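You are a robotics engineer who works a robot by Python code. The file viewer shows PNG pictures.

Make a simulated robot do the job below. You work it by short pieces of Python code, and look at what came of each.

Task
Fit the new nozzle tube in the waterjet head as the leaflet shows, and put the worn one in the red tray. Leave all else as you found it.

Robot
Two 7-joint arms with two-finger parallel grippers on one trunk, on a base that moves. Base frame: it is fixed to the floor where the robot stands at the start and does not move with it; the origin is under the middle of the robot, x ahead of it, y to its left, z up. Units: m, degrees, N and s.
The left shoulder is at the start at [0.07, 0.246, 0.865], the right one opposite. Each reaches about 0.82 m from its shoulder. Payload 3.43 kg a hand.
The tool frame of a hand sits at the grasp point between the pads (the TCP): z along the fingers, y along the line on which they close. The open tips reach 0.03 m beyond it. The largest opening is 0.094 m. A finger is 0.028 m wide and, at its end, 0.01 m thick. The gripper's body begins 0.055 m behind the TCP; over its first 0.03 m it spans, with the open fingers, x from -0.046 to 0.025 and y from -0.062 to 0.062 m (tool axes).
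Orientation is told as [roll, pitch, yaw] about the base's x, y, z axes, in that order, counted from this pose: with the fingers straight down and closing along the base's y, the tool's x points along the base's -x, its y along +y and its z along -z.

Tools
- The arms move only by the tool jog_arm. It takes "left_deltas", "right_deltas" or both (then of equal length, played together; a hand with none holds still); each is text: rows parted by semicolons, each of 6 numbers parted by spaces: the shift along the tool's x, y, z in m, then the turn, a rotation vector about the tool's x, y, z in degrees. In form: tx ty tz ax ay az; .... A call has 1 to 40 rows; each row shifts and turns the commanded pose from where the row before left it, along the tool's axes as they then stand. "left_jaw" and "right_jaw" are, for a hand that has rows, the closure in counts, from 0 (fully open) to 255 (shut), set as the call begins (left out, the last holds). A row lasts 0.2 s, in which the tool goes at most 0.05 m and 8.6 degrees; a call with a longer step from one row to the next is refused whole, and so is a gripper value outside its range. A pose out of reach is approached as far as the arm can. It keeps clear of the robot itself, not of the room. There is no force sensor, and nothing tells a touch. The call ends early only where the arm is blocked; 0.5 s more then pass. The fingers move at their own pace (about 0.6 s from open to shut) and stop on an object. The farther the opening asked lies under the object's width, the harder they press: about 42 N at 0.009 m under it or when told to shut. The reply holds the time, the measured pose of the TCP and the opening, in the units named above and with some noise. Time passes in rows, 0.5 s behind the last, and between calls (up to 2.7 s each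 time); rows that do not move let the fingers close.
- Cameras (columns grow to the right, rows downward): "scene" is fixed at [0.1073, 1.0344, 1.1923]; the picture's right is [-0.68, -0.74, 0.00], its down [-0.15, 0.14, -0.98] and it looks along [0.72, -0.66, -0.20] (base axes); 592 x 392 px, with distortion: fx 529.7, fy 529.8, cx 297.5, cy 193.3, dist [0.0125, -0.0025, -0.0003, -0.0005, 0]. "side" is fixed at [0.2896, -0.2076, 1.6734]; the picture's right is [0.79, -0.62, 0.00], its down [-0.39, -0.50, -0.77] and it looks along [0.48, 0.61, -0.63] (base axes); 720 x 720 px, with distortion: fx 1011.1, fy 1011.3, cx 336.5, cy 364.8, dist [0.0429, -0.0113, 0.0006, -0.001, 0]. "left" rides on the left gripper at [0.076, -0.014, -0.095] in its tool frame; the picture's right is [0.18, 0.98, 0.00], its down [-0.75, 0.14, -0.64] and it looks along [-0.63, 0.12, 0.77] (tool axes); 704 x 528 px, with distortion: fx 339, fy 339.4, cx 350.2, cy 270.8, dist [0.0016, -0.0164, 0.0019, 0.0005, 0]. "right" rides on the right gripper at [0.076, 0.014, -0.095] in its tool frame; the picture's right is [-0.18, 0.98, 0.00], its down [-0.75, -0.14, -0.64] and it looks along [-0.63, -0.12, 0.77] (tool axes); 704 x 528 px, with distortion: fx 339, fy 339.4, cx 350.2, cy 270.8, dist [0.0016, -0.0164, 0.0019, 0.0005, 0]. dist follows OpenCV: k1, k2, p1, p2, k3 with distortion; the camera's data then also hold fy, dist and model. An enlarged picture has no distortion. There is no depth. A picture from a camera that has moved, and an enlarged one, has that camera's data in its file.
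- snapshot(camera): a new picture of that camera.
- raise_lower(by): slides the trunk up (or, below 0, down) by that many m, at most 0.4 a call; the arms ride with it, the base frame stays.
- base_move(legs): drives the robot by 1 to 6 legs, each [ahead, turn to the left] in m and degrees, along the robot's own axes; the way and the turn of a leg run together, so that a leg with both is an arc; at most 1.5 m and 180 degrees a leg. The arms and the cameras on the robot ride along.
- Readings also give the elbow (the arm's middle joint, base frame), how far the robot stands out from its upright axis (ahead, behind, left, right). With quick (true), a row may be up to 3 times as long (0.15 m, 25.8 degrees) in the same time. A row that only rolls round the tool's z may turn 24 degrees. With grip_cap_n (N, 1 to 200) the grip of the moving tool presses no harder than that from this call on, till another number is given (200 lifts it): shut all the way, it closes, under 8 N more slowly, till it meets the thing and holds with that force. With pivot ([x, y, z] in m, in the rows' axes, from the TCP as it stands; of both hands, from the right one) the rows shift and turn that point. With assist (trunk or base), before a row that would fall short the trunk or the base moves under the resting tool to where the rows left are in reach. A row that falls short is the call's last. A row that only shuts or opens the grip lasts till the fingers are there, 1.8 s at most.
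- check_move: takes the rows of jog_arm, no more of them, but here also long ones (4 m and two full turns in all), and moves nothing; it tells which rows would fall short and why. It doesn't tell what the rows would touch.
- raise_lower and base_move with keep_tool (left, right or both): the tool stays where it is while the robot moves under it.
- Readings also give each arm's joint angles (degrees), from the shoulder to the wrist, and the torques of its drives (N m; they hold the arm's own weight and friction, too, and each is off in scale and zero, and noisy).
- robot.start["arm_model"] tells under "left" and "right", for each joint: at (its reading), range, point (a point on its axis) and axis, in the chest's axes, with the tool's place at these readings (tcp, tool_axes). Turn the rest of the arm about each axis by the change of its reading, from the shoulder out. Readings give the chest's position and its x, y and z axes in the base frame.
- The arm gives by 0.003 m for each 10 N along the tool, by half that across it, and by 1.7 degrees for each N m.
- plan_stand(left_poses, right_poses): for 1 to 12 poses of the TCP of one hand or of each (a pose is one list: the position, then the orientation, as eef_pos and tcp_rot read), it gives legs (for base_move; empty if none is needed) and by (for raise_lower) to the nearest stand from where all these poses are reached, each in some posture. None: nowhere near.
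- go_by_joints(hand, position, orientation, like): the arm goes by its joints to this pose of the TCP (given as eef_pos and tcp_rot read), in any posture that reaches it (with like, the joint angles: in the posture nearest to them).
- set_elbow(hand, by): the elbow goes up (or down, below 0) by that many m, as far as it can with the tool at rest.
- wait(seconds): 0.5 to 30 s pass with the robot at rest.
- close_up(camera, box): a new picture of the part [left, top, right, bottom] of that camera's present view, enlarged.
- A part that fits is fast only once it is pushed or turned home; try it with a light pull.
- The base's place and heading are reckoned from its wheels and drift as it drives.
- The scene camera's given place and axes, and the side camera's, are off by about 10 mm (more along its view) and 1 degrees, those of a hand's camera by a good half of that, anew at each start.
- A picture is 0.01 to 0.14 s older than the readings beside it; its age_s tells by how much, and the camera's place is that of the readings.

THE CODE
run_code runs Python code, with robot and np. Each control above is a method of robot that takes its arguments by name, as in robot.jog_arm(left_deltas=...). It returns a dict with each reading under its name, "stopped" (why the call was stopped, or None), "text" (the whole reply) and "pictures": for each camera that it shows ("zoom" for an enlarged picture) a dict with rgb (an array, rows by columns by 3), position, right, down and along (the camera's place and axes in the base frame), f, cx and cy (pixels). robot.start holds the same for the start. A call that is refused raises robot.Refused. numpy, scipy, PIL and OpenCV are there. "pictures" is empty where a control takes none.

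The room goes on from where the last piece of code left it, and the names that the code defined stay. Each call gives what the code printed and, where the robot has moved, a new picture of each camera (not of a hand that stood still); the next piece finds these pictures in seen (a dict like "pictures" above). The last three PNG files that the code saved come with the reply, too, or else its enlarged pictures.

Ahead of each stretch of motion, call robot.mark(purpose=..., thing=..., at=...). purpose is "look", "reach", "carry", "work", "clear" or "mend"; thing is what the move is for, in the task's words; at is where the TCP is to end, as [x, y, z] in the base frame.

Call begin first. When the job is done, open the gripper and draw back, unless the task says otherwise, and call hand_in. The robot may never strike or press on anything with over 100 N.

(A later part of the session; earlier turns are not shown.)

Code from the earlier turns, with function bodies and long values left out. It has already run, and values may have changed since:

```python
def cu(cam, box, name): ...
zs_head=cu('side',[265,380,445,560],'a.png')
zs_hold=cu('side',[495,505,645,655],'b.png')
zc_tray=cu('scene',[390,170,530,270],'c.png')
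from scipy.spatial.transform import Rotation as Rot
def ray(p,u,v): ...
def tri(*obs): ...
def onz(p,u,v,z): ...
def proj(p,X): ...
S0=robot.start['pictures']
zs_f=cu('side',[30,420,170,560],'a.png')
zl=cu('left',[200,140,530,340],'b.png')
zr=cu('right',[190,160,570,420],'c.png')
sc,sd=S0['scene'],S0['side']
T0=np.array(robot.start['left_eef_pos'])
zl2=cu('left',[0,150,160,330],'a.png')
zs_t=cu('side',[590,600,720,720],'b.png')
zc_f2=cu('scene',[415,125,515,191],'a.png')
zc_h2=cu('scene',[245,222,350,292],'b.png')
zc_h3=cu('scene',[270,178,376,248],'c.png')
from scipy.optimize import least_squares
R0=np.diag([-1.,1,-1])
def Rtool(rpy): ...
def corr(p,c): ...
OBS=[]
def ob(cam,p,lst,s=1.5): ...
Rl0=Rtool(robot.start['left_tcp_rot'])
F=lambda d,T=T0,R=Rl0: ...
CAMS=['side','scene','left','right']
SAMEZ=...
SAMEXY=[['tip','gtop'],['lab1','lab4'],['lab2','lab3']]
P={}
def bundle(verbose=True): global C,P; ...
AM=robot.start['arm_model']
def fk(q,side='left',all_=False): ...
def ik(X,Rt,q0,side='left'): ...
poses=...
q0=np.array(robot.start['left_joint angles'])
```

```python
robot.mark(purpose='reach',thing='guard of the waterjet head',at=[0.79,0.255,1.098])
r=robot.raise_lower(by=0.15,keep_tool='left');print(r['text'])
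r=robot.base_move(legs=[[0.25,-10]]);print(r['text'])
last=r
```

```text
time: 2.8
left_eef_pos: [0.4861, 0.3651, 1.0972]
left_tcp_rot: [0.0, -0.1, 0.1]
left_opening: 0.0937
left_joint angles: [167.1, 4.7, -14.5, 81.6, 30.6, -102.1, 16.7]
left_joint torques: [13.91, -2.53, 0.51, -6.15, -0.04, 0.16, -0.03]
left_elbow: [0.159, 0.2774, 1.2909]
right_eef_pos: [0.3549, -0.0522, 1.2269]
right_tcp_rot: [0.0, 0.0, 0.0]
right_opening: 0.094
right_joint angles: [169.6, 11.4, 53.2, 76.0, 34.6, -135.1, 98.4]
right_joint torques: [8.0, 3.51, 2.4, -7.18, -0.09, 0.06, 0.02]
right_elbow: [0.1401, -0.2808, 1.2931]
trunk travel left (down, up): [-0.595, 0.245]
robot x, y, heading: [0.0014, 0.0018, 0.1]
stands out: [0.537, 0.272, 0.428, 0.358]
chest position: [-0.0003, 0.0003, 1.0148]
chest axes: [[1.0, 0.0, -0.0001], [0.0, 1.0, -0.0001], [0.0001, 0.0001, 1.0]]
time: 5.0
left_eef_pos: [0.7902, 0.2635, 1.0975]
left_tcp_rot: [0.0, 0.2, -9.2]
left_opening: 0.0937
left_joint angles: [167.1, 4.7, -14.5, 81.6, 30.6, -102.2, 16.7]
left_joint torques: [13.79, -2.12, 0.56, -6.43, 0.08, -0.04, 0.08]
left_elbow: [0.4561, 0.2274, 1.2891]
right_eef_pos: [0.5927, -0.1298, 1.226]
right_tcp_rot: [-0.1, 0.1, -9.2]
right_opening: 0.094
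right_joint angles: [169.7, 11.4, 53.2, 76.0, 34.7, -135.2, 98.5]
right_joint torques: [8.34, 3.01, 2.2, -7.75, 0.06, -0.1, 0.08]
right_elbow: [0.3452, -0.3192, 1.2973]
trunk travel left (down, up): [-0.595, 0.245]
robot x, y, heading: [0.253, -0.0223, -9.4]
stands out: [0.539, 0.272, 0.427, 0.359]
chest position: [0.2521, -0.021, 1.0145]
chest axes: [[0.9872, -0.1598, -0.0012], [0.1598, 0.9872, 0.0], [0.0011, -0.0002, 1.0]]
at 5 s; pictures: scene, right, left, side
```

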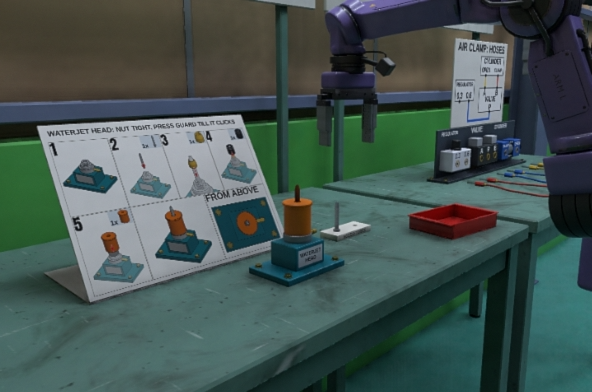

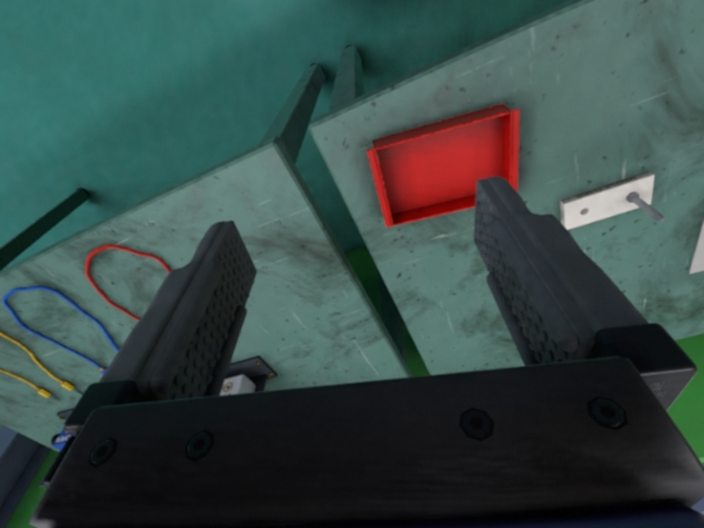

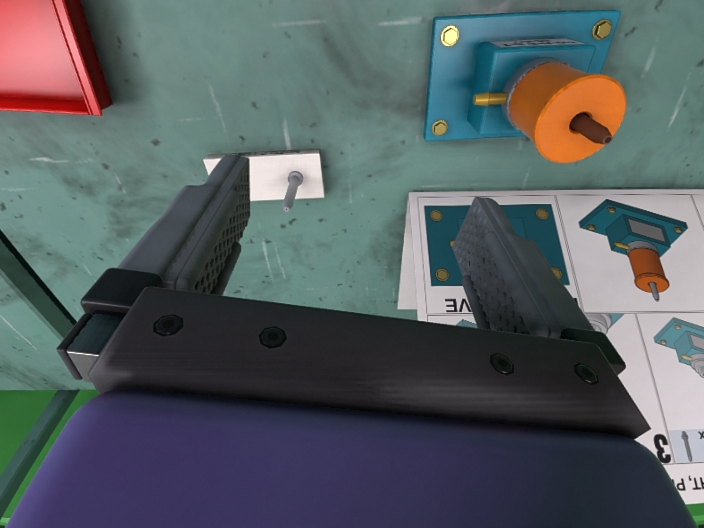

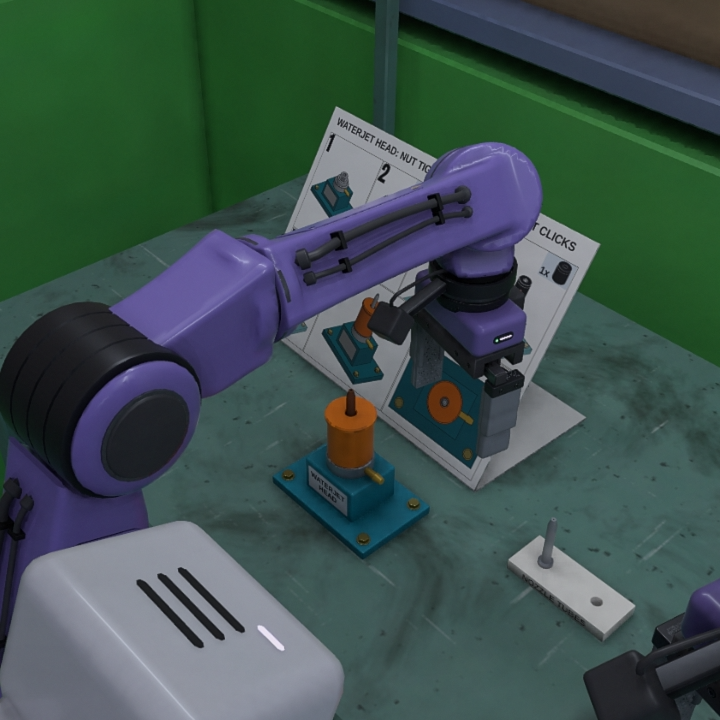

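```python
r=robot.snapshot(camera='left');print(r['text'],r.keys())
L1=r['pictures']['left']
l1h=cu('left',[415,0,645,172],'a.png')
l1n=cu('left',[195,130,345,242],'b.png')
s1f=cu('side',[400,330,540,470],'c.png')
for i in range(5):
    p=robot.snapshot(camera='left')['pictures']['left'];print(p['position'],p['along'],p['right'])
```

```text
taken dict_keys(['stopped', 'text', 'taken', 'pictures'])
a.png (525, 704, 3) {'position': array([0.7125, 0.261 , 1.1933]), 'right': array([-0.0236,  0.9997, -0.002 ]), 'down': array([0.7675, 0.0193, 0.6408]), 'along': array([ 0.6407,  0.0136, -0.7677]), 'f': 972.3, 'cx': -179.5, 'cy': 808.2, 'age_s': 0.043}
b.png (525, 704, 3) {'position': array([0.7125, 0.261 , 1.1933]), 'right': array([-0.0236,  0.9997, -0.002 ]), 'down': array([0.7675, 0.0193, 0.6408]), 'along': array([ 0.6407,  0.0136, -0.7677]), 'f': 1579.6, 'cx': 727.2, 'cy': 658.8, 'age_s': 0.043}
c.png (720, 720, 3) {'position': array([ 0.2896, -0.2076,  1.6734]), 'right': array([ 0.7882, -0.6155,  0.    ]), 'down': array([-0.3906, -0.5001, -0.7729]), 'along': array([ 0.4757,  0.6091, -0.6346]), 'f': 5205.5, 'cx': -326.7, 'cy': 178.9, 'age_s': 0.077}
[0.7125 0.261  1.1933] [ 0.6407  0.0136 -0.7677] [-0.0236  0.9997 -0.002 ]
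[0.7125 0.261  1.1933] [ 0.6407  0.0136 -0.7677] [-0.0236  0.9997 -0.002 ]
[0.7125 0.261  1.1933] [ 0.6407  0.0136 -0.7677] [-0.0236  0.9997 -0.002 ]
[0.7125 0.261  1.1933] [ 0.6407  0.0136 -0.7677] [-0.0236  0.9997 -0.002 ]
[0.7125 0.261  1.1933] [ 0.6407  0.0136 -0.7677] [-0.0236  0.9997 -0.002 ]
at 5 s; pictures: a.png, b.png, c.png
```

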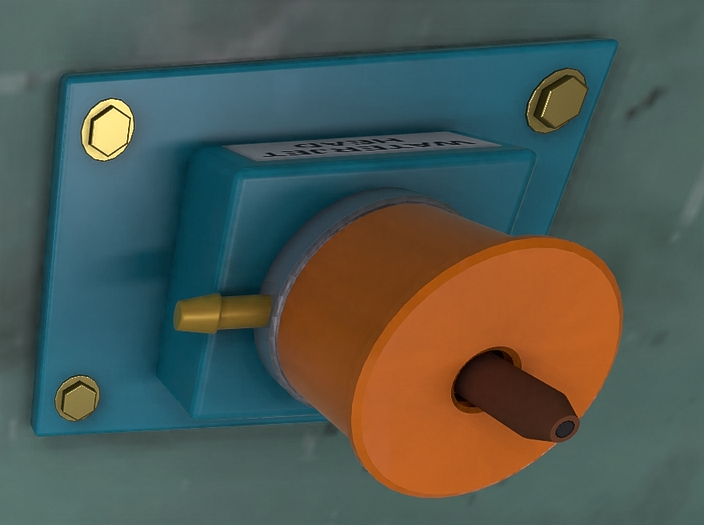

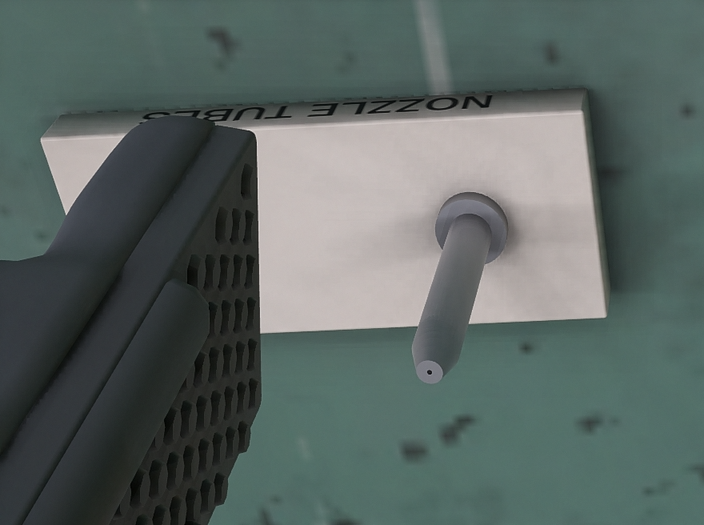

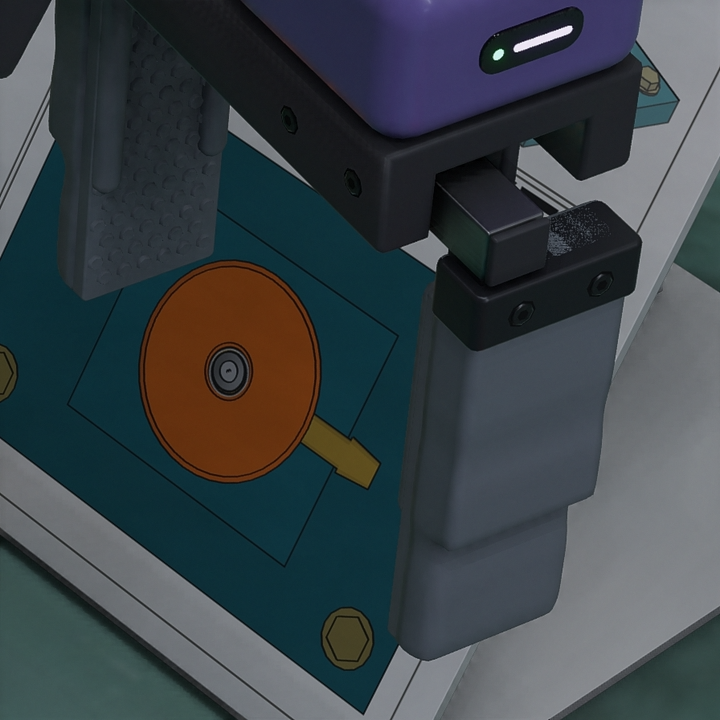

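```python
c1f=cu('scene',[298,86,398,152],'a.png')
r1n=cu('right',[540,150,680,255],'b.png')
r1t=cu('right',[350,90,540,232],'c.png')
```

```text
a.png (393, 592, 3) {'position': array([0.1073, 1.0344, 1.1923]), 'right': array([-0.6775, -0.7355,  0.    ]), 'down': array([-0.1483,  0.1366, -0.9795]), 'along': array([ 0.7204, -0.6636, -0.2017]), 'f': 3135.6, 'cx': -3.0, 'cy': 635.7, 'age_s': 0.106}
b.png (525, 704, 3) {'position': array([ 0.5206, -0.103 ,  1.322 ]), 'right': array([ 0.3393,  0.9406, -0.001 ]), 'down': array([ 0.7226, -0.26  ,  0.6405]), 'along': array([ 0.6022, -0.2181, -0.768 ]), 'f': 1633.9, 'cx': -915.2, 'cy': 599.0, 'age_s': 0.032}
c.png (525, 704, 3) {'position': array([ 0.5206, -0.103 ,  1.322 ]), 'right': array([ 0.3393,  0.9406, -0.001 ]), 'down': array([ 0.7226, -0.26  ,  0.6405]), 'along': array([ 0.6022, -0.2181, -0.768 ]), 'f': 1240.8, 'cx': 2.9, 'cy': 666.7, 'age_s': 0.032}
at 5 s; pictures: a.png, b.png, c.png
```

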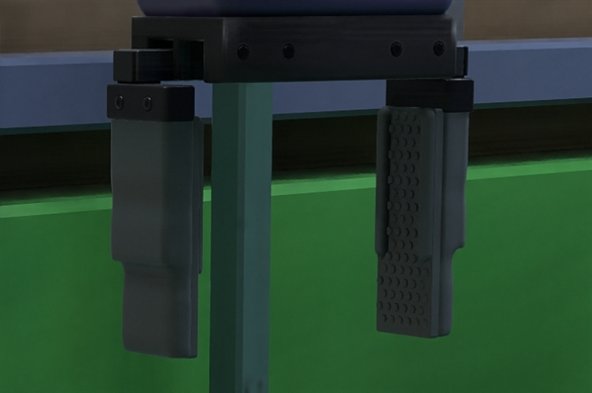

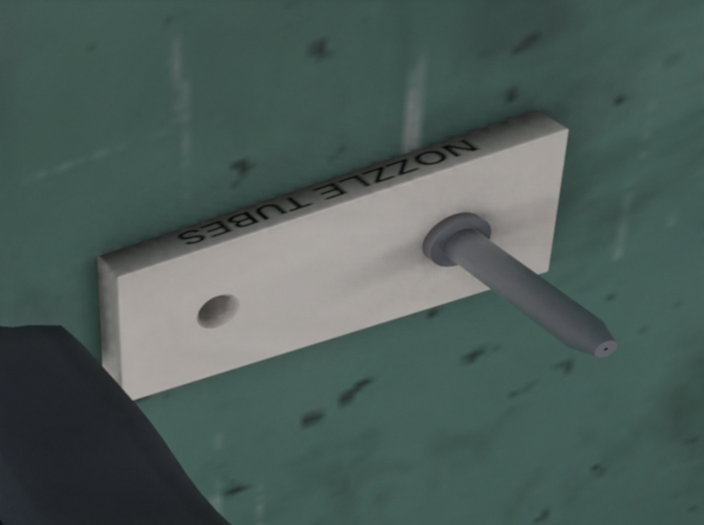

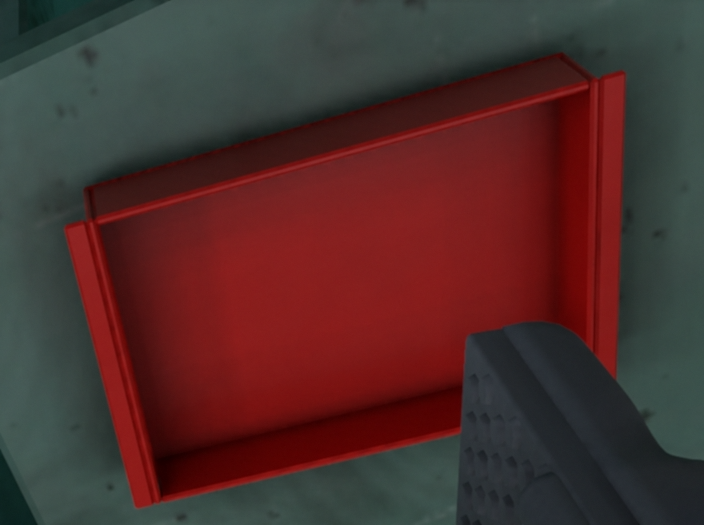

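```python
OLD=list(OBS)
# nominal mount of the left camera (tool frame)
pl=S0['left']
MB=R0.T@np.array([pl['right'],pl['down'],pl['along']]).T
print(MB.T, R0.T@(pl['position']-T0))
print(Rl0.T@np.array([pl['right'],pl['down'],pl['along']]).T)
T1=np.array(last['left_eef_pos']);R1=Rtool(last['left_tcp_rot'])
print(R1.T@np.array([L1['right'],L1['down'],L1['along']]).T,R1.T@(L1['position']-T1))
print(robot.check_move(left_deltas='0 0 0 0 0 0'))
l1s=cu('left',[140,230,420,440],'a.png')
l1s2=cu('left',[420,180,640,400],'b.png')
```

```text
[[ 0.1842  0.9829 -0.0003]
 [-0.7533  0.1409 -0.6425]
 [-0.6314  0.1186  0.7663]] [ 0.0762 -0.0126 -0.0949]
[[ 0.1825 -0.7547 -0.6303]
 [ 0.9832  0.1396  0.1175]
 [-0.0006 -0.6412  0.7674]]
[[ 0.1831 -0.7523 -0.633 ]
 [ 0.9831  0.1418  0.1159]
 [ 0.0026 -0.6434  0.7655]] [ 0.0766 -0.0149 -0.0955]
{'stopped': None, 'text': 'every row is in reach', 'every row is in reach': '', 'pictures': {}}
a.png (525, 704, 3) {'position': array([0.7125, 0.261 , 1.1933]), 'right': array([-0.0236,  0.9997, -0.002 ]), 'down': array([0.7675, 0.0193, 0.6408]), 'along': array([ 0.6407,  0.0136, -0.7677]), 'f': 845.4, 'cx': 528.2, 'cy': 102.5, 'age_s': 0.043}
b.png (525, 704, 3) {'position': array([0.7125, 0.261 , 1.1933]), 'right': array([-0.0236,  0.9997, -0.002 ]), 'down': array([0.7675, 0.0193, 0.6408]), 'along': array([ 0.6407,  0.0136, -0.7677]), 'f': 801.8, 'cx': -76.3, 'cy': 217.9, 'age_s': 0.043}
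at 5 s; pictures: scene, side, a.png, b.png
```

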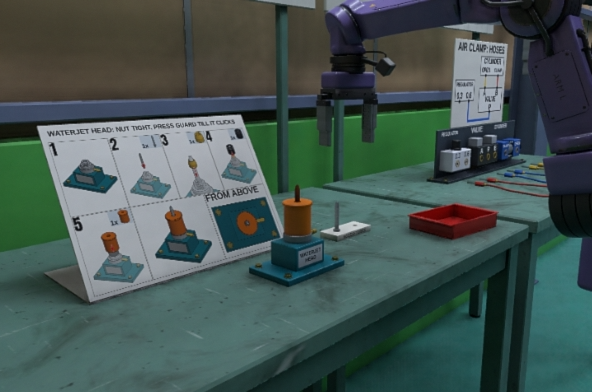

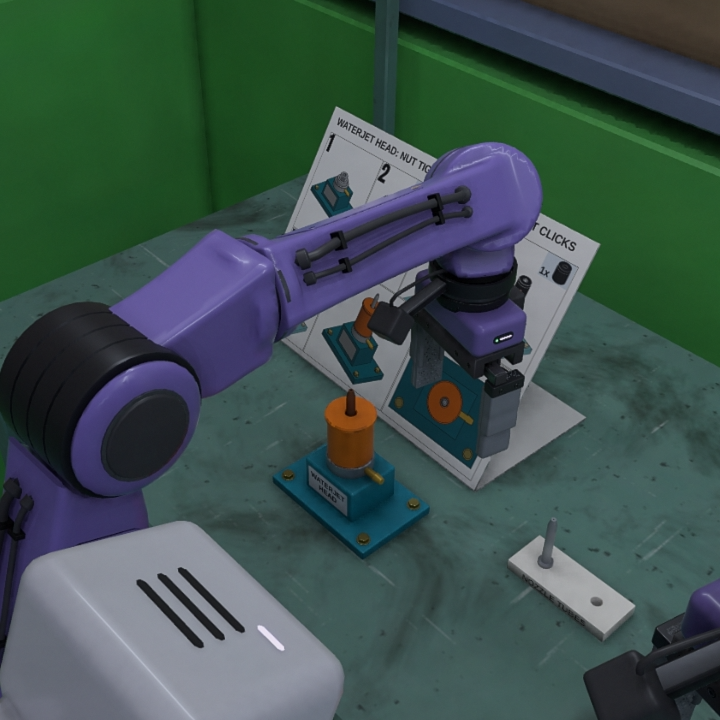

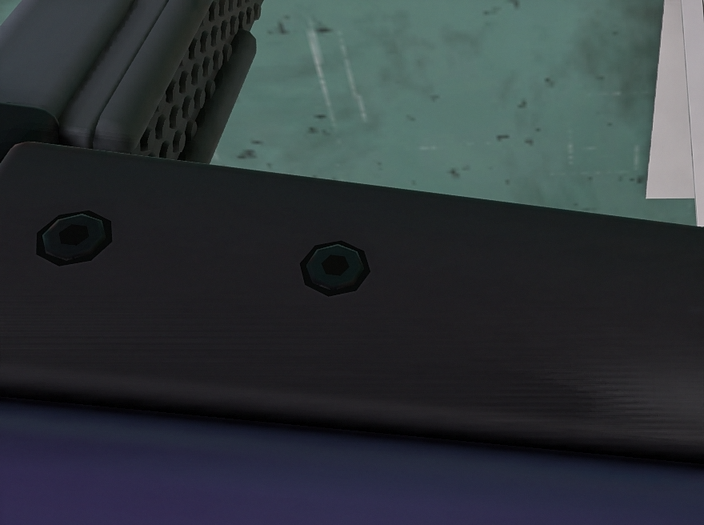

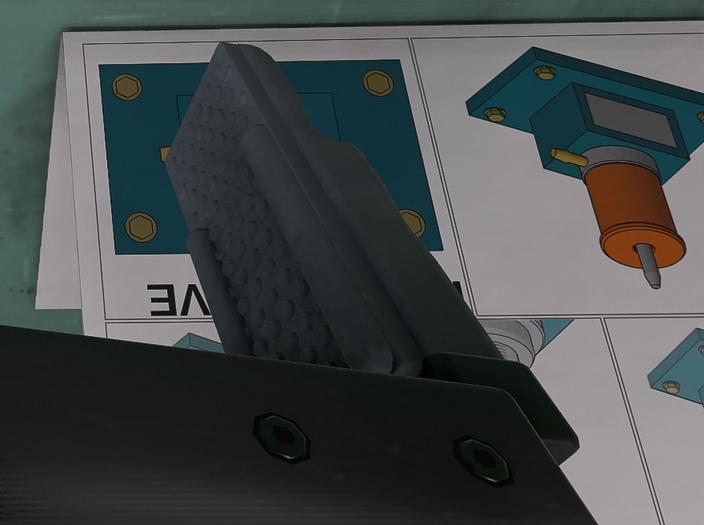

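```python
def orth(B):
    u,_,vt=np.linalg.svd(B);return u@vt
MB=orth(Rl0.T@np.array([pl['right'],pl['down'],pl['along']]).T+R1.T@np.array([L1['right'],L1['down'],L1['along']]).T)
MP=np.array([0.076,-0.014,-0.095])
def pose_from_pic(p):
    R=orth(np.array([p['right'],p['down'],p['along']]).T)@MB.T
    return np.array(p['position'])-R@MP,R
POSES={}  # k -> (T,R)
t_,r_=pose_from_pic(L1)
POSES[1]=((T1+t_)/2,orth(R1+r_))
O2=[] # cam,pic,u,v,name,sigma,posek
def ob2(cam,p,k,lst,s=1.5):
    for n,u,v in lst: O2.append((cam,p,u,v,n,s,k))
for cam,p,u,v,n,s in OLD:
    if cam in('side','scene') and isinstance(n,str): O2.append((cam,p,u,v,n,s,None))
# finger corner names: ('F',sx,sy,opening)
Fo=lambda sx,sy,op=0.0937:('F',sx,sy,op)
ob2('left',l1h,1,[('b2',111,131),('b1',564,104),('b3',78,401),('tip',564,429),('gtop',487,379),('lab3',222,146),('lab2',252,161),('lab4',457,132),('lab1',502,147)])
ob2('left',l1n,1,[('ntip',429,372),('h1',583,112),('h3',606,318),('h2',41,139)])
ob2('left',l1n,1,[(Fo(1,-1),256,131),(Fo(-1,-1),261,405)],5)
ob2('left',l1s,1,[('Tw1',73,235),('Tw2',335,266)],2)
ob2('left',l1s2,1,[('Tw3',284,436),('Tw4',485,460),('lf_br',63,32)],2)
ob2('left',l1s2,1,[(Fo(1,1),220,41),(Fo(-1,1),165,162)],2.5)
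ob2('side',s1f,1,[('Tw1',352,182),('Tw2',289,120)],2)
ob2('side',s1f,1,[(Fo(1,1),84,301),(Fo(-1,1),214,253)],3)
ob2('scene',c1f,1,[('Tw4',243,51),('Tw3',289,50),('Tw2',396,49),('Tw1',438,48),(Fo(-1,-1),376,330),(Fo(1,-1),431,338)],1.5)
ob2('right',r1n,None,[('ntip',605,349),('hole',218,311),('h1',569,129),('h2',118,275),('h3',549,271),('h4',132,400)])
ob2('right',r1t,None,[('tr2',626,72),('tr3',66,228),('tr4',138,508)],3)
SAMEZ[-1]=['tr1','tr2','tr3','tr4']
P.update({'Tw1':np.array([.025,-.04,-.065]),'Tw2':np.array([.025,-.02,-.065]),'Tw3':np.array([.025,.02,-.065]),'Tw4':np.array([.025,.04,-.065])})
def campose(cam,p,k,st):
    if cam!='left': return corr(p,st['c'][cam])
    T,R=st['poses'][k] if not isinstance(k,tuple) else k
    q=dict(p);q['position']=T+R@MP;q['right'],q['down'],q['along']=(R@MB).T
    return corr(q,st['c']['left'])
def fastproj(p,X):
    X=X-p['position'];z=X@p['along'];x=X@p['right']/z;y=X@p['down']/z
    if p.get('dist') is not None:
        k1,k2,p1,p2,_=p['dist'];r2=x*x+y*y;g=1+k1*r2+k2*r2*r2
        x,y=x*g+2*p1*x*y+p2*(r2+2*x*x),y*g+p1*(r2+2*y*y)+2*p2*x*y
    return np.array([p['cx']+p['f']*x,p['cy']+p.get('fy',p['f'])*y])
ST=None
def bundle2(show=()):
    global ST,P
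    names=sorted({o[4] for o in O2 if isinstance(o[4],str)});ks=sorted(POSES)
    for n in names:
        if n not in P:
            oo=[(o[1],o[2],o[3]) for o in O2 if o[4]==n]
            P[n]=tri(*oo)[0] if len(oo)>1 else onz(*oo[0],0.88)
    n0=27+6*len(ks)
    x0=np.r_[np.concatenate([C[k] for k in CAMS]),np.zeros(n0-24),np.concatenate([P[n] for n in names])]
    def f(x,ret=False):
        st={'c':{k:x[6*i:6*i+6] for i,k in enumerate(CAMS)},'fg':x[24:27]+[.014,0,.03],'poses':{}}
        r=[]
        for i,k in enumerate(ks):
            d=x[27+6*i:33+6*i];T,R=POSES[k]
            st['poses'][k]=(T+d[:3],Rot.from_rotvec(np.radians(d[3:])).as_matrix()@R)
        pts={n:x[n0+3*i:n0+3+3*i] for i,n in enumerate(names)};st['pts']=pts
        cache={}
        for cam,p,u,v,n,s,k in O2:
            if id(p) not in cache: cache[id(p)]=campose(cam,p,k,st)
            if isinstance(n,tuple):
                T,R=st['poses'][k];fw,fo,ft=st['fg'];X=T+R@np.array([n[1]*fw,n[2]*(n[3]/2+fo),ft])
            elif n[0]=='T': T,R=st['poses'][k];X=T+R@pts[n]
            else: X=pts[n]
            r.append((fastproj(cache[id(p)],X)-[u,v])/s)
        if ret: return st,r
        for i,k in enumerate(ks):
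            d=x[27+6*i:33+6*i];r+= [d[:3]/0.0005,d[3:]/0.1]
        r.append(x[24:27]/[.001,.0005,.0005])
        for k in CAMS:
            sp,sa=(0.012,1) if k in('side','scene') else (0.005,0.6)
            r.append(st['c'][k][:3]/np.array([sp,sp,1.5*sp]));r.append(st['c'][k][3:]/sa)
        for g in SAMEZ:
            z=np.array([pts[n][2] for n in g]);r.append((z-z.mean())/0.0002)
        for g in SAMEXY:
            z=np.array([pts[n][:2] for n in g]);r.append(((z-z.mean(0))/0.0002).ravel())
        w=np.array([pts['Tw%d'%i] for i in (1,2,3,4)]);r.append(((w-w.mean(0))[:,[0,2]]/0.0001).ravel())
        return np.concatenate(r)
    s=least_squares(f,x0,x_scale='jac',max_nfev=25)
    ST,r=f(s.x,True);P.update(ST['pts']);C.update(ST['c'])
    sd_=np.sqrt(np.diag(np.linalg.inv(s.jac.T@s.jac)))
    print('cost',s.cost,len(s.fun)-len(s.x),'fg',ST['fg'])
    for i,k in enumerate(CAMS): print(k,C[k],sd_[6*i:6*i+6])
    for i,n in enumerate(names):
        if show=='all' or n in show: print(n,P[n],sd_[n0+3*i:n0+3+3*i])
    for i,k in enumerate(ks): print('pose',k,s.x[27+6*i:33+6*i])
    for o,e in zip(O2,r):
        if np.abs(e).max()>2: print('res',o[0],o[4],o[6],e*o[5])
bundle2('all')
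```

```text
cost 39.48126254500755 123 fg [0.0138 0.0006 0.03  ]
side [ 0.0022 -0.0047  0.0127  0.0993 -0.3231 -0.2223] [0.004  0.0029 0.0062 0.1657 0.2453 0.1916]
scene [ 0.0142  0.0074  0.0149 -0.1464 -0.2202 -0.0013] [0.0037 0.0035 0.0072 0.1964 0.2048 0.1672]
left [-0.002   0.0056 -0.0031 -0.5835 -0.8546  0.0801] [0.0006 0.0008 0.0011 0.2485 0.196  0.1224]
right [ 0.0008 -0.0019  0.0036  0.3211 -0.5074 -0.5189] [0.0034 0.003  0.0034 0.2965 0.3019 0.2224]
Tw1 [ 0.0243 -0.0389 -0.0634] [0.0006 0.0005 0.0008]
Tw2 [ 0.0243 -0.0212 -0.0634] [0.0006 0.0004 0.0008]
Tw3 [ 0.0243  0.0217 -0.0634] [0.0006 0.0005 0.0008]
Tw4 [ 0.0243  0.0393 -0.0634] [0.0006 0.0006 0.0008]
b1 [0.7386 0.4601 0.8684] [0.0012 0.0017 0.0018]
b2 [0.7464 0.3373 0.8685] [0.0011 0.001  0.0018]
b3 [0.8195 0.3418 0.8685] [0.0012 0.001  0.0018]
b4 [0.8117 0.4654 0.8685] [0.0022 0.0021 0.0018]
gtop [0.7792 0.4016 0.9773] [0.0008 0.0012 0.0012]
h1 [0.8457 0.2262 0.8657] [0.0012 0.0008 0.0018]
h2 [0.8538 0.1078 0.8657] [0.0013 0.0013 0.0018]
h3 [0.8947 0.2294 0.8658] [0.0014 0.0009 0.0018]
h4 [0.9024 0.1118 0.8658] [0.0016 0.0014 0.0018]
hole [0.8766 0.137  0.8657] [0.0014 0.0012 0.0018]
lab1 [0.7452 0.4301 0.8996] [0.0011 0.0015 0.0016]
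lab2 [0.7492 0.3678 0.8996] [0.001  0.0011 0.0016]
lab3 [0.7491 0.368  0.8713] [0.001  0.0011 0.0018]
lab4 [0.745  0.4306 0.8714] [0.0011 0.0015 0.0018]
lf_bl [0.877  0.7382 0.8547] [0.0026 0.0037 0.0022]
lf_br [0.893  0.3241 0.8547] [0.0017 0.0012 0.0022]
lf_tl [1.0241 0.7442 1.1145] [0.0029 0.0038 0.0017]
lf_tr [1.0406 0.328  1.1145] [0.0026 0.0016 0.0017]
ntip [0.8723 0.2006 0.9304] [0.0012 0.0009 0.0014]
tip [0.7794 0.4016 1.0072] [0.0008 0.0012 0.0011]
tr1 [0.805  0.0372 0.8867] [0.0015 0.0018 0.0018]
tr2 [0.6867 0.0439 0.8868] [0.0016 0.0019 0.0018]
tr3 [ 0.6757 -0.14    0.8867] [0.0021 0.0031 0.0018]
tr4 [ 0.7936 -0.148   0.8867] [0.0026 0.0033 0.0018]
pose 1 [ 0.      0.      0.      0.0053 -0.0168 -0.0236]
res left lab4 1 [-4.7678 -0.2223]
res right h4 None [-4.2661  0.1006]
at 5 s; pictures: none, as the robot has not moved
```

```python
from scipy.spatial.transform import Slerp
CMD=[POSES[1][0].copy(),POSES[1][1].copy()]
LOG=[]
def Ry(yaw,roll=0,pitch=0): return Rtool([roll,pitch,yaw])
def rpy(R): return Rot.from_matrix(R@R0.T).as_euler('xyz',degrees=True)
def to_rows(poses):
    T,R=CMD;rows=[]
    for t,r in poses:
        rows.append(np.r_[R.T@(t-T),np.degrees(Rot.from_matrix(R.T@r).as_rotvec())]);T,R=t,r
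    return rows
def txt(rows): return '; '.join(' '.join('%.6f'%v for v in w) for w in rows)
def run(poses,jaw=None,quiet=False,**kw):
    global last
    rows=to_rows(poses)
    if jaw is not None: kw['left_jaw']=int(jaw)
    r=robot.jog_arm(left_deltas=txt(rows),**kw);last=r
    CMD[0],CMD[1]=poses[-1][0].copy(),poses[-1][1].copy()
    T=np.array(r['left_eef_pos']);R=Rtool(r['left_tcp_rot'])
    e=(T-CMD[0])*1000;er=np.degrees(Rot.from_matrix(R@CMD[1].T).as_rotvec())
    LOG.append((CMD[0].copy(),CMD[1].copy(),r))
    print('t',r['time'],'pos',T,'rot',r['left_tcp_rot'],'err',np.round(e,1),np.round(er,1),'open',r['left_opening'],'stop',r['stopped'])
    if not quiet: print('   q',r['left_joint angles'],'tau',r['left_joint torques'],'chest',r['chest position'])
    return r
def path(wps,v=0.04,w=7.5,blend=0.02,ease=True,vend=None):
    """wps: list of (pos,R or None); rounded corners, eased"""
    pts=[CMD[0]]+[np.array(p,float) for p,_ in wps];Rs=[CMD[1]]
    for _,r in wps: Rs.append(Rs[-1] if r is None else r)
    seg=[max(np.linalg.norm(pts[i+1]-pts[i])/v,np.degrees(Rot.from_matrix(Rs[i].T@Rs[i+1]).magnitude())/w,1e-6) for i in range(len(wps))]
    s=np.r_[0,np.cumsum(seg)];sl=Slerp(s,Rot.from_matrix(np.array(Rs)));pts=np.array(pts)
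    lin=lambda u:np.array([np.interp(u,s,pts[:,k]) for k in range(3)])
    def at(u):
        for i in range(1,len(s)-1):
            b=min(blend/v,seg[i-1]/2,seg[i]/2)
            if abs(u-s[i])<b:
                a=(u-s[i]+b)/(2*b);return (1-a)**2*lin(s[i]-b)+2*a*(1-a)*pts[i]+a*a*lin(s[i]+b)
        return lin(u)
    n=int(np.ceil(s[-1]))+(2 if ease and s[-1]>1.5 else 0);n=max(n,1)
    wt=np.ones(n)
    if ease and n>=4: wt[[0,-1]]=0.35;wt[[1,-2]]=0.75 if n>4 else 1
    while s[-1]/wt.sum()>1.1: wt=np.insert(wt,len(wt)//2,1)
    us=np.minimum(np.cumsum(wt)/wt.sum()*s[-1],s[-1])
    return [(at(u),sl(u).as_matrix()) for u in us]
def go(wps,jaw=None,v=0.04,w=7.5,blend=0.02,**kw): return run(path(wps,v,w,blend),jaw,**kw)
def hold(n=1): return [(CMD[0].copy(),CMD[1].copy())]*n
H=np.array([0.7793,0.4016])
robot.mark(purpose='reach',thing='guard',at=[H[0],H[1],0.968])
r=go([([H[0],H[1],1.05],Ry(0))])
```

```text
t 6.6 pos [0.7782 0.4035 1.0513] rot [-0.1, -0.4, 0.0] err [-1.1  1.9  1.3] [-0.1 -0.4 -0. ] open 0.0937 stop None
   q [166.0, 15.6, -27.4, 81.3, 21.5, -94.3, 8.3] tau [12.55, -5.51, 1.02, -6.26, -0.07, 0.18, -0.07] chest [0.2492, -0.0204, 1.0142]
at 7 s; pictures: scene, left, side
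```

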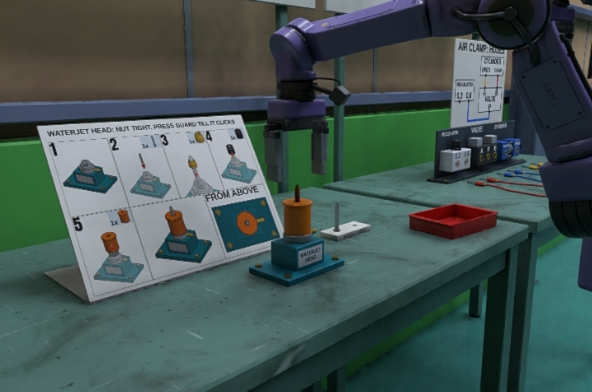

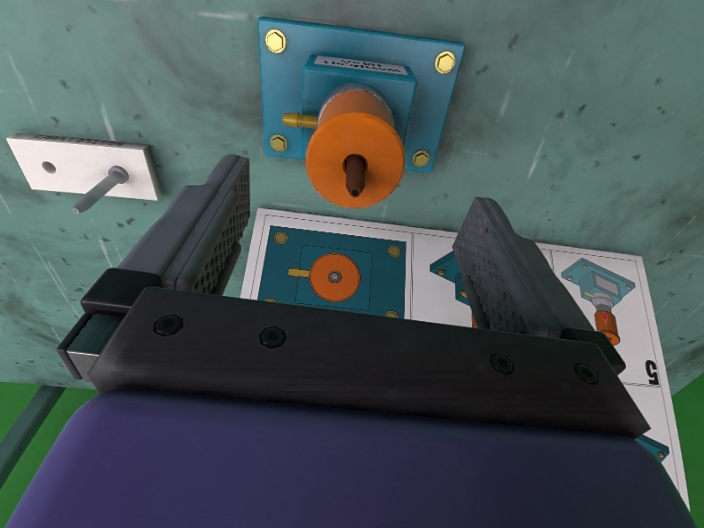

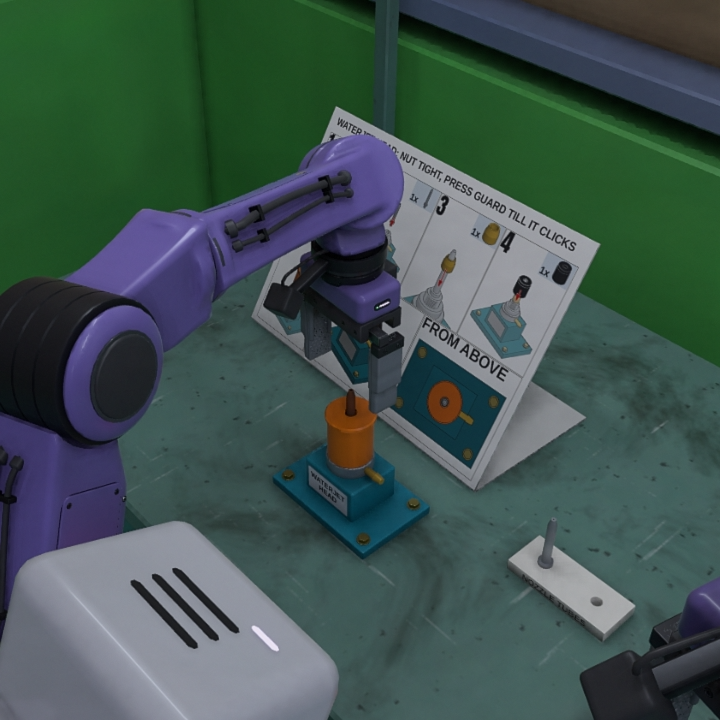

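```python
l2h=cu('left',[230,10,500,212],'a.png')
s2f=cu('side',[285,290,425,430],'b.png')
c2f=cu('scene',[240,112,360,192],'c.png')
print(pose_from_pic(l2h)[0],rpy(pose_from_pic(l2h)[1]));print(pose_from_pic(seen['left'])[0],rpy(pose_from_pic(seen['left'])[1]))
```

```text
a.png (525, 704, 3) {'position': array([0.701 , 0.39  , 1.1461]), 'right': array([-0.1835,  0.983 , -0.0028]), 'down': array([0.7487, 0.1417, 0.6475]), 'along': array([ 0.6369,  0.1167, -0.7621]), 'f': 866.5, 'cx': 313.8, 'cy': 675.0, 'age_s': 0.04}
b.png (720, 720, 3) {'position': array([ 0.2896, -0.2076,  1.6734]), 'right': array([ 0.7882, -0.6155,  0.    ]), 'down': array([-0.3906, -0.5001, -0.7729]), 'along': array([ 0.4757,  0.6091, -0.6346]), 'f': 5199.2, 'cx': 264.8, 'cy': 384.5, 'age_s': 0.074}
c.png (393, 592, 3) {'position': array([0.1073, 1.0344, 1.1923]), 'right': array([-0.6775, -0.7355,  0.    ]), 'down': array([-0.1483,  0.1366, -0.9795]), 'along': array([ 0.7204, -0.6636, -0.2017]), 'f': 2600.4, 'cx': 283.6, 'cy': 398.9, 'age_s': 0.102}
[0.7777 0.404  1.0516] [-0.0336 -0.4042  0.0447]
[0.7777 0.404  1.0516] [-0.0336 -0.4042  0.0447]
at 7 s; pictures: a.png, b.png, c.png
```

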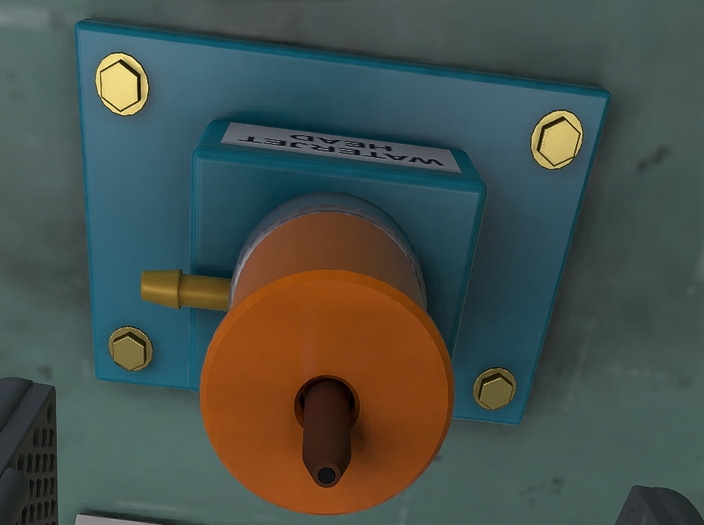

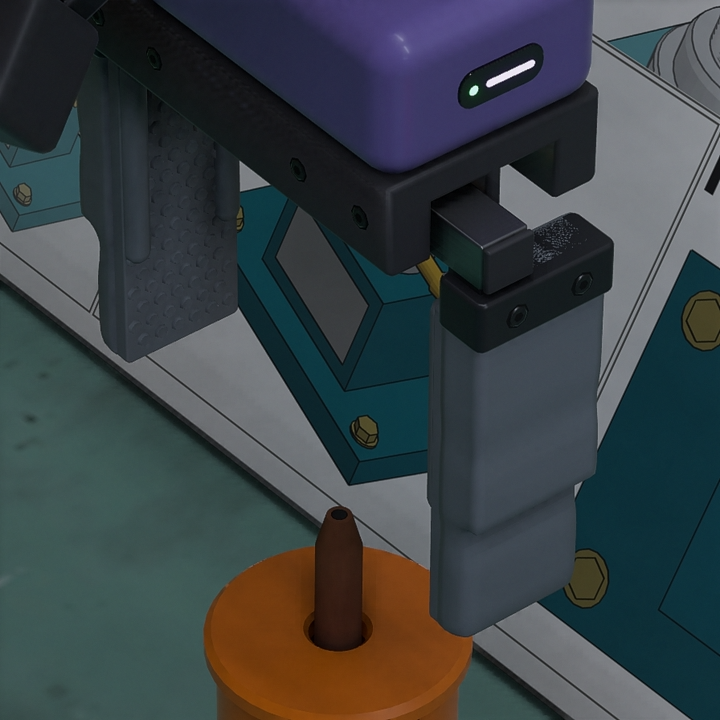

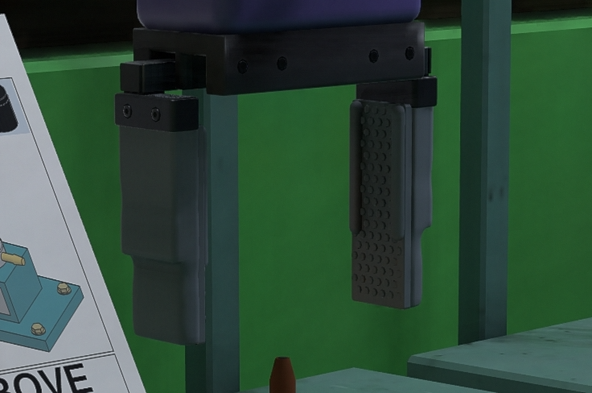

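```python
l2n=cu('left',[0,110,170,238],'a.png')
```

```text
a.png (525, 704, 3) {'position': array([0.701 , 0.39  , 1.1461]), 'right': array([-0.1835,  0.983 , -0.0028]), 'down': array([0.7487, 0.1417, 0.6475]), 'along': array([ 0.6369,  0.1167, -0.7621]), 'f': 1315.2, 'cx': 1404.5, 'cy': 649.8, 'age_s': 0.04}
at 7 s; pictures: a.png
```

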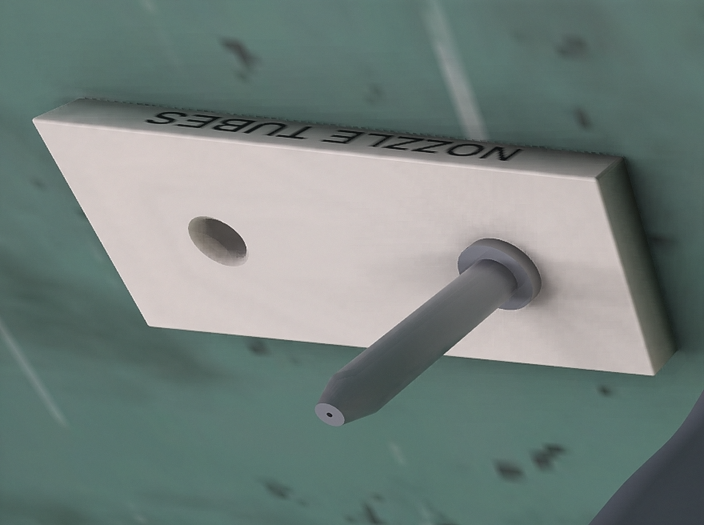

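```python
def addpose(k,pic):
    t_,r_=pose_from_pic(pic)
    POSES[k]=((np.array(last['left_eef_pos'])+t_)/2,orth(Rtool(last['left_tcp_rot'])+r_))
addpose(2,l2h)
ob2('left',l2h,2,[('b2',120,86),('b1',558,141),('b3',129,352),('b4',495,392),('tip',327,474),('gtop',326.5,405),('lab3',230,123),('lab2',221,142),('lab4',450,150),('lab1',461,173)])
ob2('left',l2n,2,[('ntip',329,414),('hole',217.5,240.5),('h1',597,179),('h2',32,120),('h3',655,376),('h4',149,326)])
ob2('side',s2f,2,[('Tw1',359,216),('Tw2',298,169),('Tw3',153,58),('Tw4',98,15),('tip',340,514),('gtop',338.5,626)],1.5)
ob2('side',s2f,2,[(Fo(1,1),129,363),(Fo(-1,1),237,311)],3)
ob2('scene',c2f,2,[('Tw4',242,66),('Tw3',282,63),('Tw2',373,56),('Tw1',409,53),(Fo(-1,-1),352,299),(Fo(1,-1),405,309),('tip',283,358)],1.5)
bundle2(['tip','gtop','ntip','hole','b1','Tw1','Tw4'])
def cp(cam,p,k=None): return campose(cam,p,k,ST)
def width(p,u1,u2,v,X):
    return (u2-u1)/p['f']*((X-p['position'])@p['along'])
q=cp('scene',zc_h3);print('guard dia',width(q,77,229,200,P['gtop']),'rim',width(q,68,238,135,P['gtop']),'tube',width(q,138,168,100,P['gtop']))
for dz in (0,-0.005,-0.055,-0.06,-0.065,-0.07,-0.075): print(dz,fastproj(q,P['gtop']+[-.0245*.735,.0245*.678,dz]))
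```

```text
cost 53.156658366990584 185 fg [0.0137 0.0007 0.03  ]
side [ 0.0018 -0.0041  0.0103  0.1436 -0.3217 -0.2784] [0.0027 0.0025 0.0039 0.1408 0.1586 0.1533]
scene [ 0.0157  0.0065  0.0117 -0.209  -0.3371  0.0391] [0.0028 0.0026 0.0041 0.1542 0.1606 0.1386]
left [-0.002   0.0058 -0.0032 -0.566  -0.8141  0.0682] [0.0004 0.0006 0.0008 0.1973 0.1339 0.1042]
right [-0.0001 -0.0017  0.003   0.2922 -0.4982 -0.5463] [0.0029 0.003  0.003  0.2812 0.2893 0.2052]
Tw1 [ 0.0242 -0.0388 -0.0636] [0.0005 0.0004 0.0007]
Tw4 [ 0.0242  0.0393 -0.0636] [0.0005 0.0004 0.0007]
b1 [0.7385 0.4606 0.8678] [0.0008 0.0008 0.0011]
gtop [0.7792 0.4019 0.9775] [0.0005 0.0005 0.0008]
hole [0.8772 0.1369 0.865 ] [0.0011 0.001  0.0011]
ntip [0.8728 0.2007 0.9299] [0.0009 0.0007 0.001 ]
tip [0.7794 0.4019 1.0072] [0.0005 0.0005 0.0008]
pose 1 [-0.      0.0001  0.      0.011  -0.0744  0.0054]
pose 2 [ 0.     -0.0001  0.     -0.0285  0.0568 -0.0313]
res left lab4 1 [-5.5789 -0.2183]
res right h4 None [-4.4368  0.2413]
guard dia 0.04806358501792888 rim 0.053755325348999405 tube 0.00948623388511754
0 [152.3331 148.8665]
-0.005 [152.3647 164.6608]
-0.055 [152.6769 320.6723]
-0.06 [152.7077 336.0828]
-0.065 [152.7385 351.4592]
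-0.07 [152.7692 366.8014]
-0.075 [152.7998 382.1097]
at 7 s; pictures: none, as the robot has not moved
```

```python
H=np.array([0.7793,0.4019])
def meas():
    t_,r_=pose_from_pic(robot.snapshot(camera='left')['pictures']['left'])
    return (np.array(last['left_eef_pos'])+t_)/2,orth(Rtool(last['left_tcp_rot'])+r_)
def resync():
    CMD[0],CMD[1]=meas();print('sync',CMD[0],rpy(CMD[1]))
def J(op): return int(round(255*(1-op/0.094)))
resync()
r=go([([H[0],H[1],0.975],Ry(0))],jaw=J(0.072),v=0.025)
print(meas()[0],rpy(meas()[1]))
l3=cu('left',[230,130,500,332],'a.png')
s3=cu('side',[285,350,425,490],'b.png')
c3=cu('scene',[240,160,360,240],'c.png')
```

```text
sync [0.7779 0.4038 1.0515] [-0.0668 -0.4021  0.0223]
t 8.4 pos [0.7807 0.4006 0.9755] rot [0.2, 0.0, 0.0] err [ 1.4 -1.3  0.5] [ 0.2 -0.   0. ] open 0.072 stop None
   q [162.6, 16.7, -27.4, 89.8, 15.7, -79.3, 3.1] tau [14.0, -5.4, 1.05, -6.04, 0.0, 0.21, 0.0] chest [0.2493, -0.0205, 1.0142]
[0.7796 0.4005 0.9751] [0.2037 0.0098 0.0508]
a.png (525, 704, 3) {'position': array([0.7026, 0.386 , 1.0696]), 'right': array([-0.1845,  0.9828,  0.0026]), 'down': array([0.7534, 0.1397, 0.6426]), 'along': array([ 0.6311,  0.1206, -0.7663]), 'f': 879.4, 'cx': 313.5, 'cy': 366.3, 'age_s': 0.031}
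b.png (720, 720, 3) {'position': array([ 0.2896, -0.2076,  1.6734]), 'right': array([ 0.7882, -0.6155,  0.    ]), 'down': array([-0.3906, -0.5001, -0.7729]), 'along': array([ 0.4757,  0.6091, -0.6346]), 'f': 5199.2, 'cx': 264.8, 'cy': 76.3, 'age_s': 0.098}
c.png (393, 592, 3) {'position': array([0.1073, 1.0344, 1.1923]), 'right': array([-0.6775, -0.7355,  0.    ]), 'down': array([-0.1483,  0.1366, -0.9795]), 'along': array([ 0.7204, -0.6636, -0.2017]), 'f': 2600.4, 'cx': 283.6, 'cy': 163.3, 'age_s': 0.06}
at 8 s; pictures: scene, left, side, a.png, b.png, c.png
```

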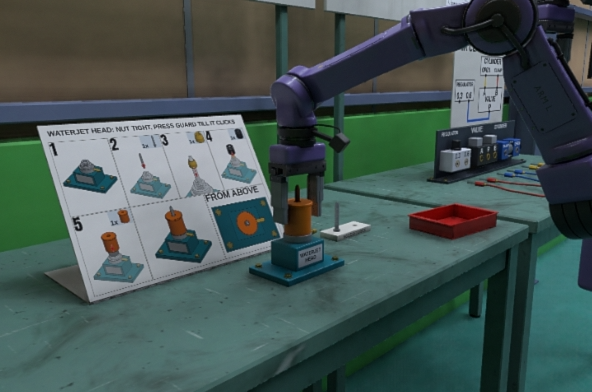

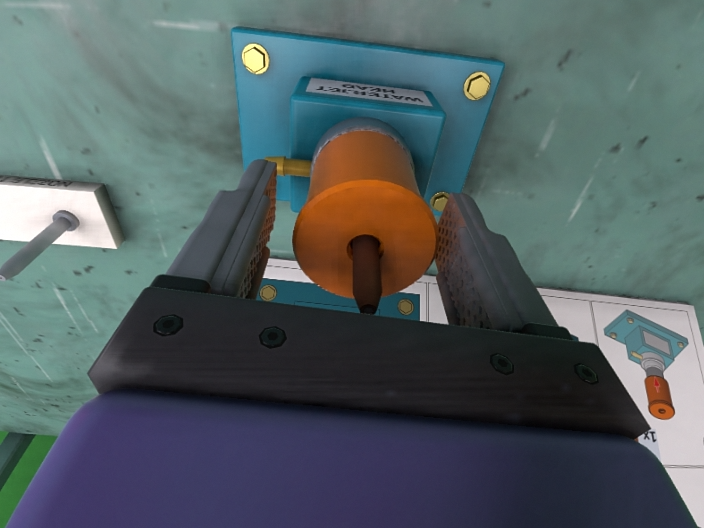

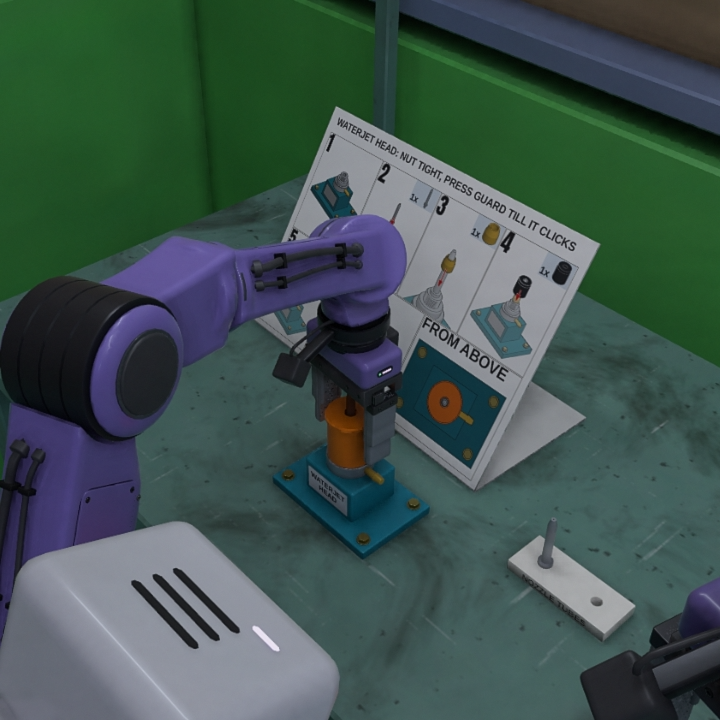

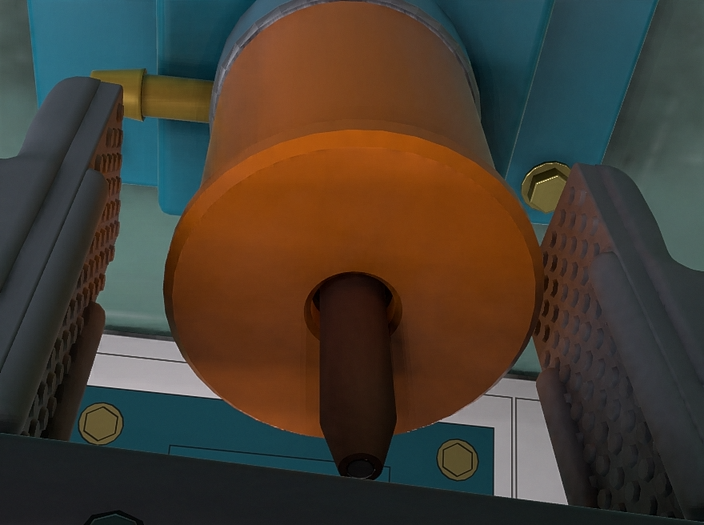

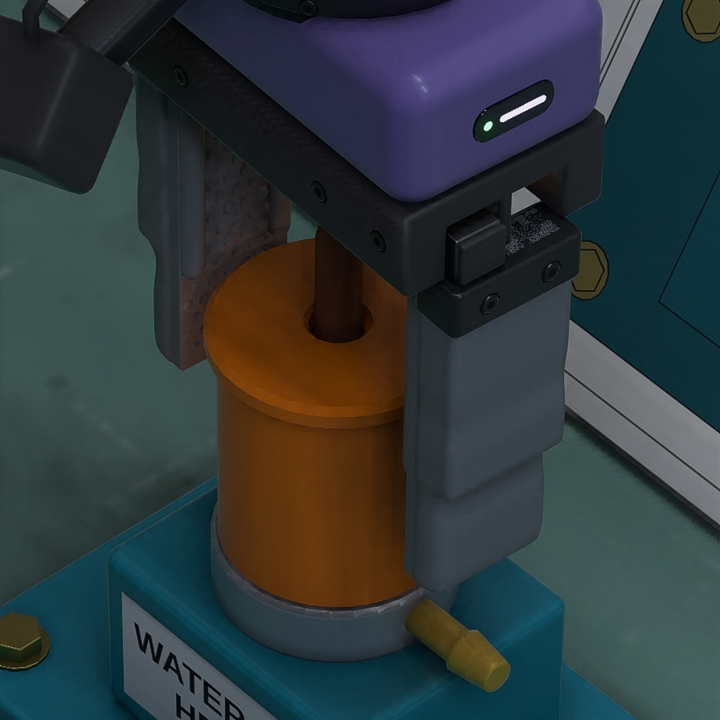

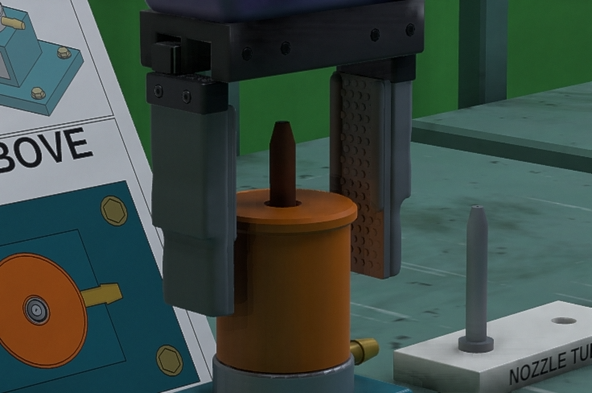

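```python
addpose(3,l3)
ob2('left',l3,3,[('tip',360,468),('gtop',353,310),('b4',548,190)])
ob2('left',seen['left'],3,[('b2',255,60.5),('b1',478,86.5)],0.8)
ob2('left',l3,3,[(Fo(1,-1,0.072),123,86),(Fo(1,1,0.072),575,164)],3)
ob2('side',s3,3,[('Tw1',378,240),('Tw2',319,191),('Tw3',180,75)],1.5)
ob2('scene',c3,3,[('Tw4',247,52),('Tw3',285,48),('Tw2',374,35),('Tw1',410,29)],1.5)
bundle2(['tip','gtop','ntip'])
T,R=ST['poses'][3];print(T,rpy(R),R.T@(P['gtop']-T))
```

```text
cost 60.19393163480344 213 fg [0.0137 0.0007 0.03  ]
side [ 0.0021 -0.004   0.0088  0.1402 -0.3549 -0.2927] [0.0025 0.0024 0.0033 0.1302 0.1409 0.1427]
scene [ 0.0164  0.0068  0.0102 -0.2082 -0.372   0.0152] [0.0026 0.0024 0.0033 0.1414 0.1506 0.126 ]
left [-0.0021  0.0058 -0.0035 -0.5764 -0.796   0.0728] [0.0004 0.0006 0.0007 0.1768 0.1227 0.0991]
right [-0.0008 -0.0015  0.0027  0.2961 -0.4967 -0.5705] [0.0028 0.0029 0.0029 0.2774 0.2871 0.202 ]
gtop [0.779  0.402  0.9773] [0.0004 0.0004 0.0007]
ntip [0.8728 0.2005 0.9296] [0.0007 0.0007 0.0008]
tip [0.7792 0.4021 1.0071] [0.0004 0.0004 0.0007]
pose 1 [-0.0001  0.     -0.0001 -0.0036 -0.0689  0.0193]
pose 2 [-0.0001  0.0001 -0.0001 -0.041   0.0587 -0.0132]
pose 3 [ 0.0002 -0.0001  0.0002  0.0296 -0.0046 -0.0279]
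res left lab4 1 [-5.6534 -0.3122]
res right h4 None [-4.4491  0.2489]
[0.7799 0.4005 0.9753] [0.2333 0.0052 0.023 ] [ 0.0009  0.0016 -0.002 ]
at 8 s; pictures: none, as the robot has not moved
```

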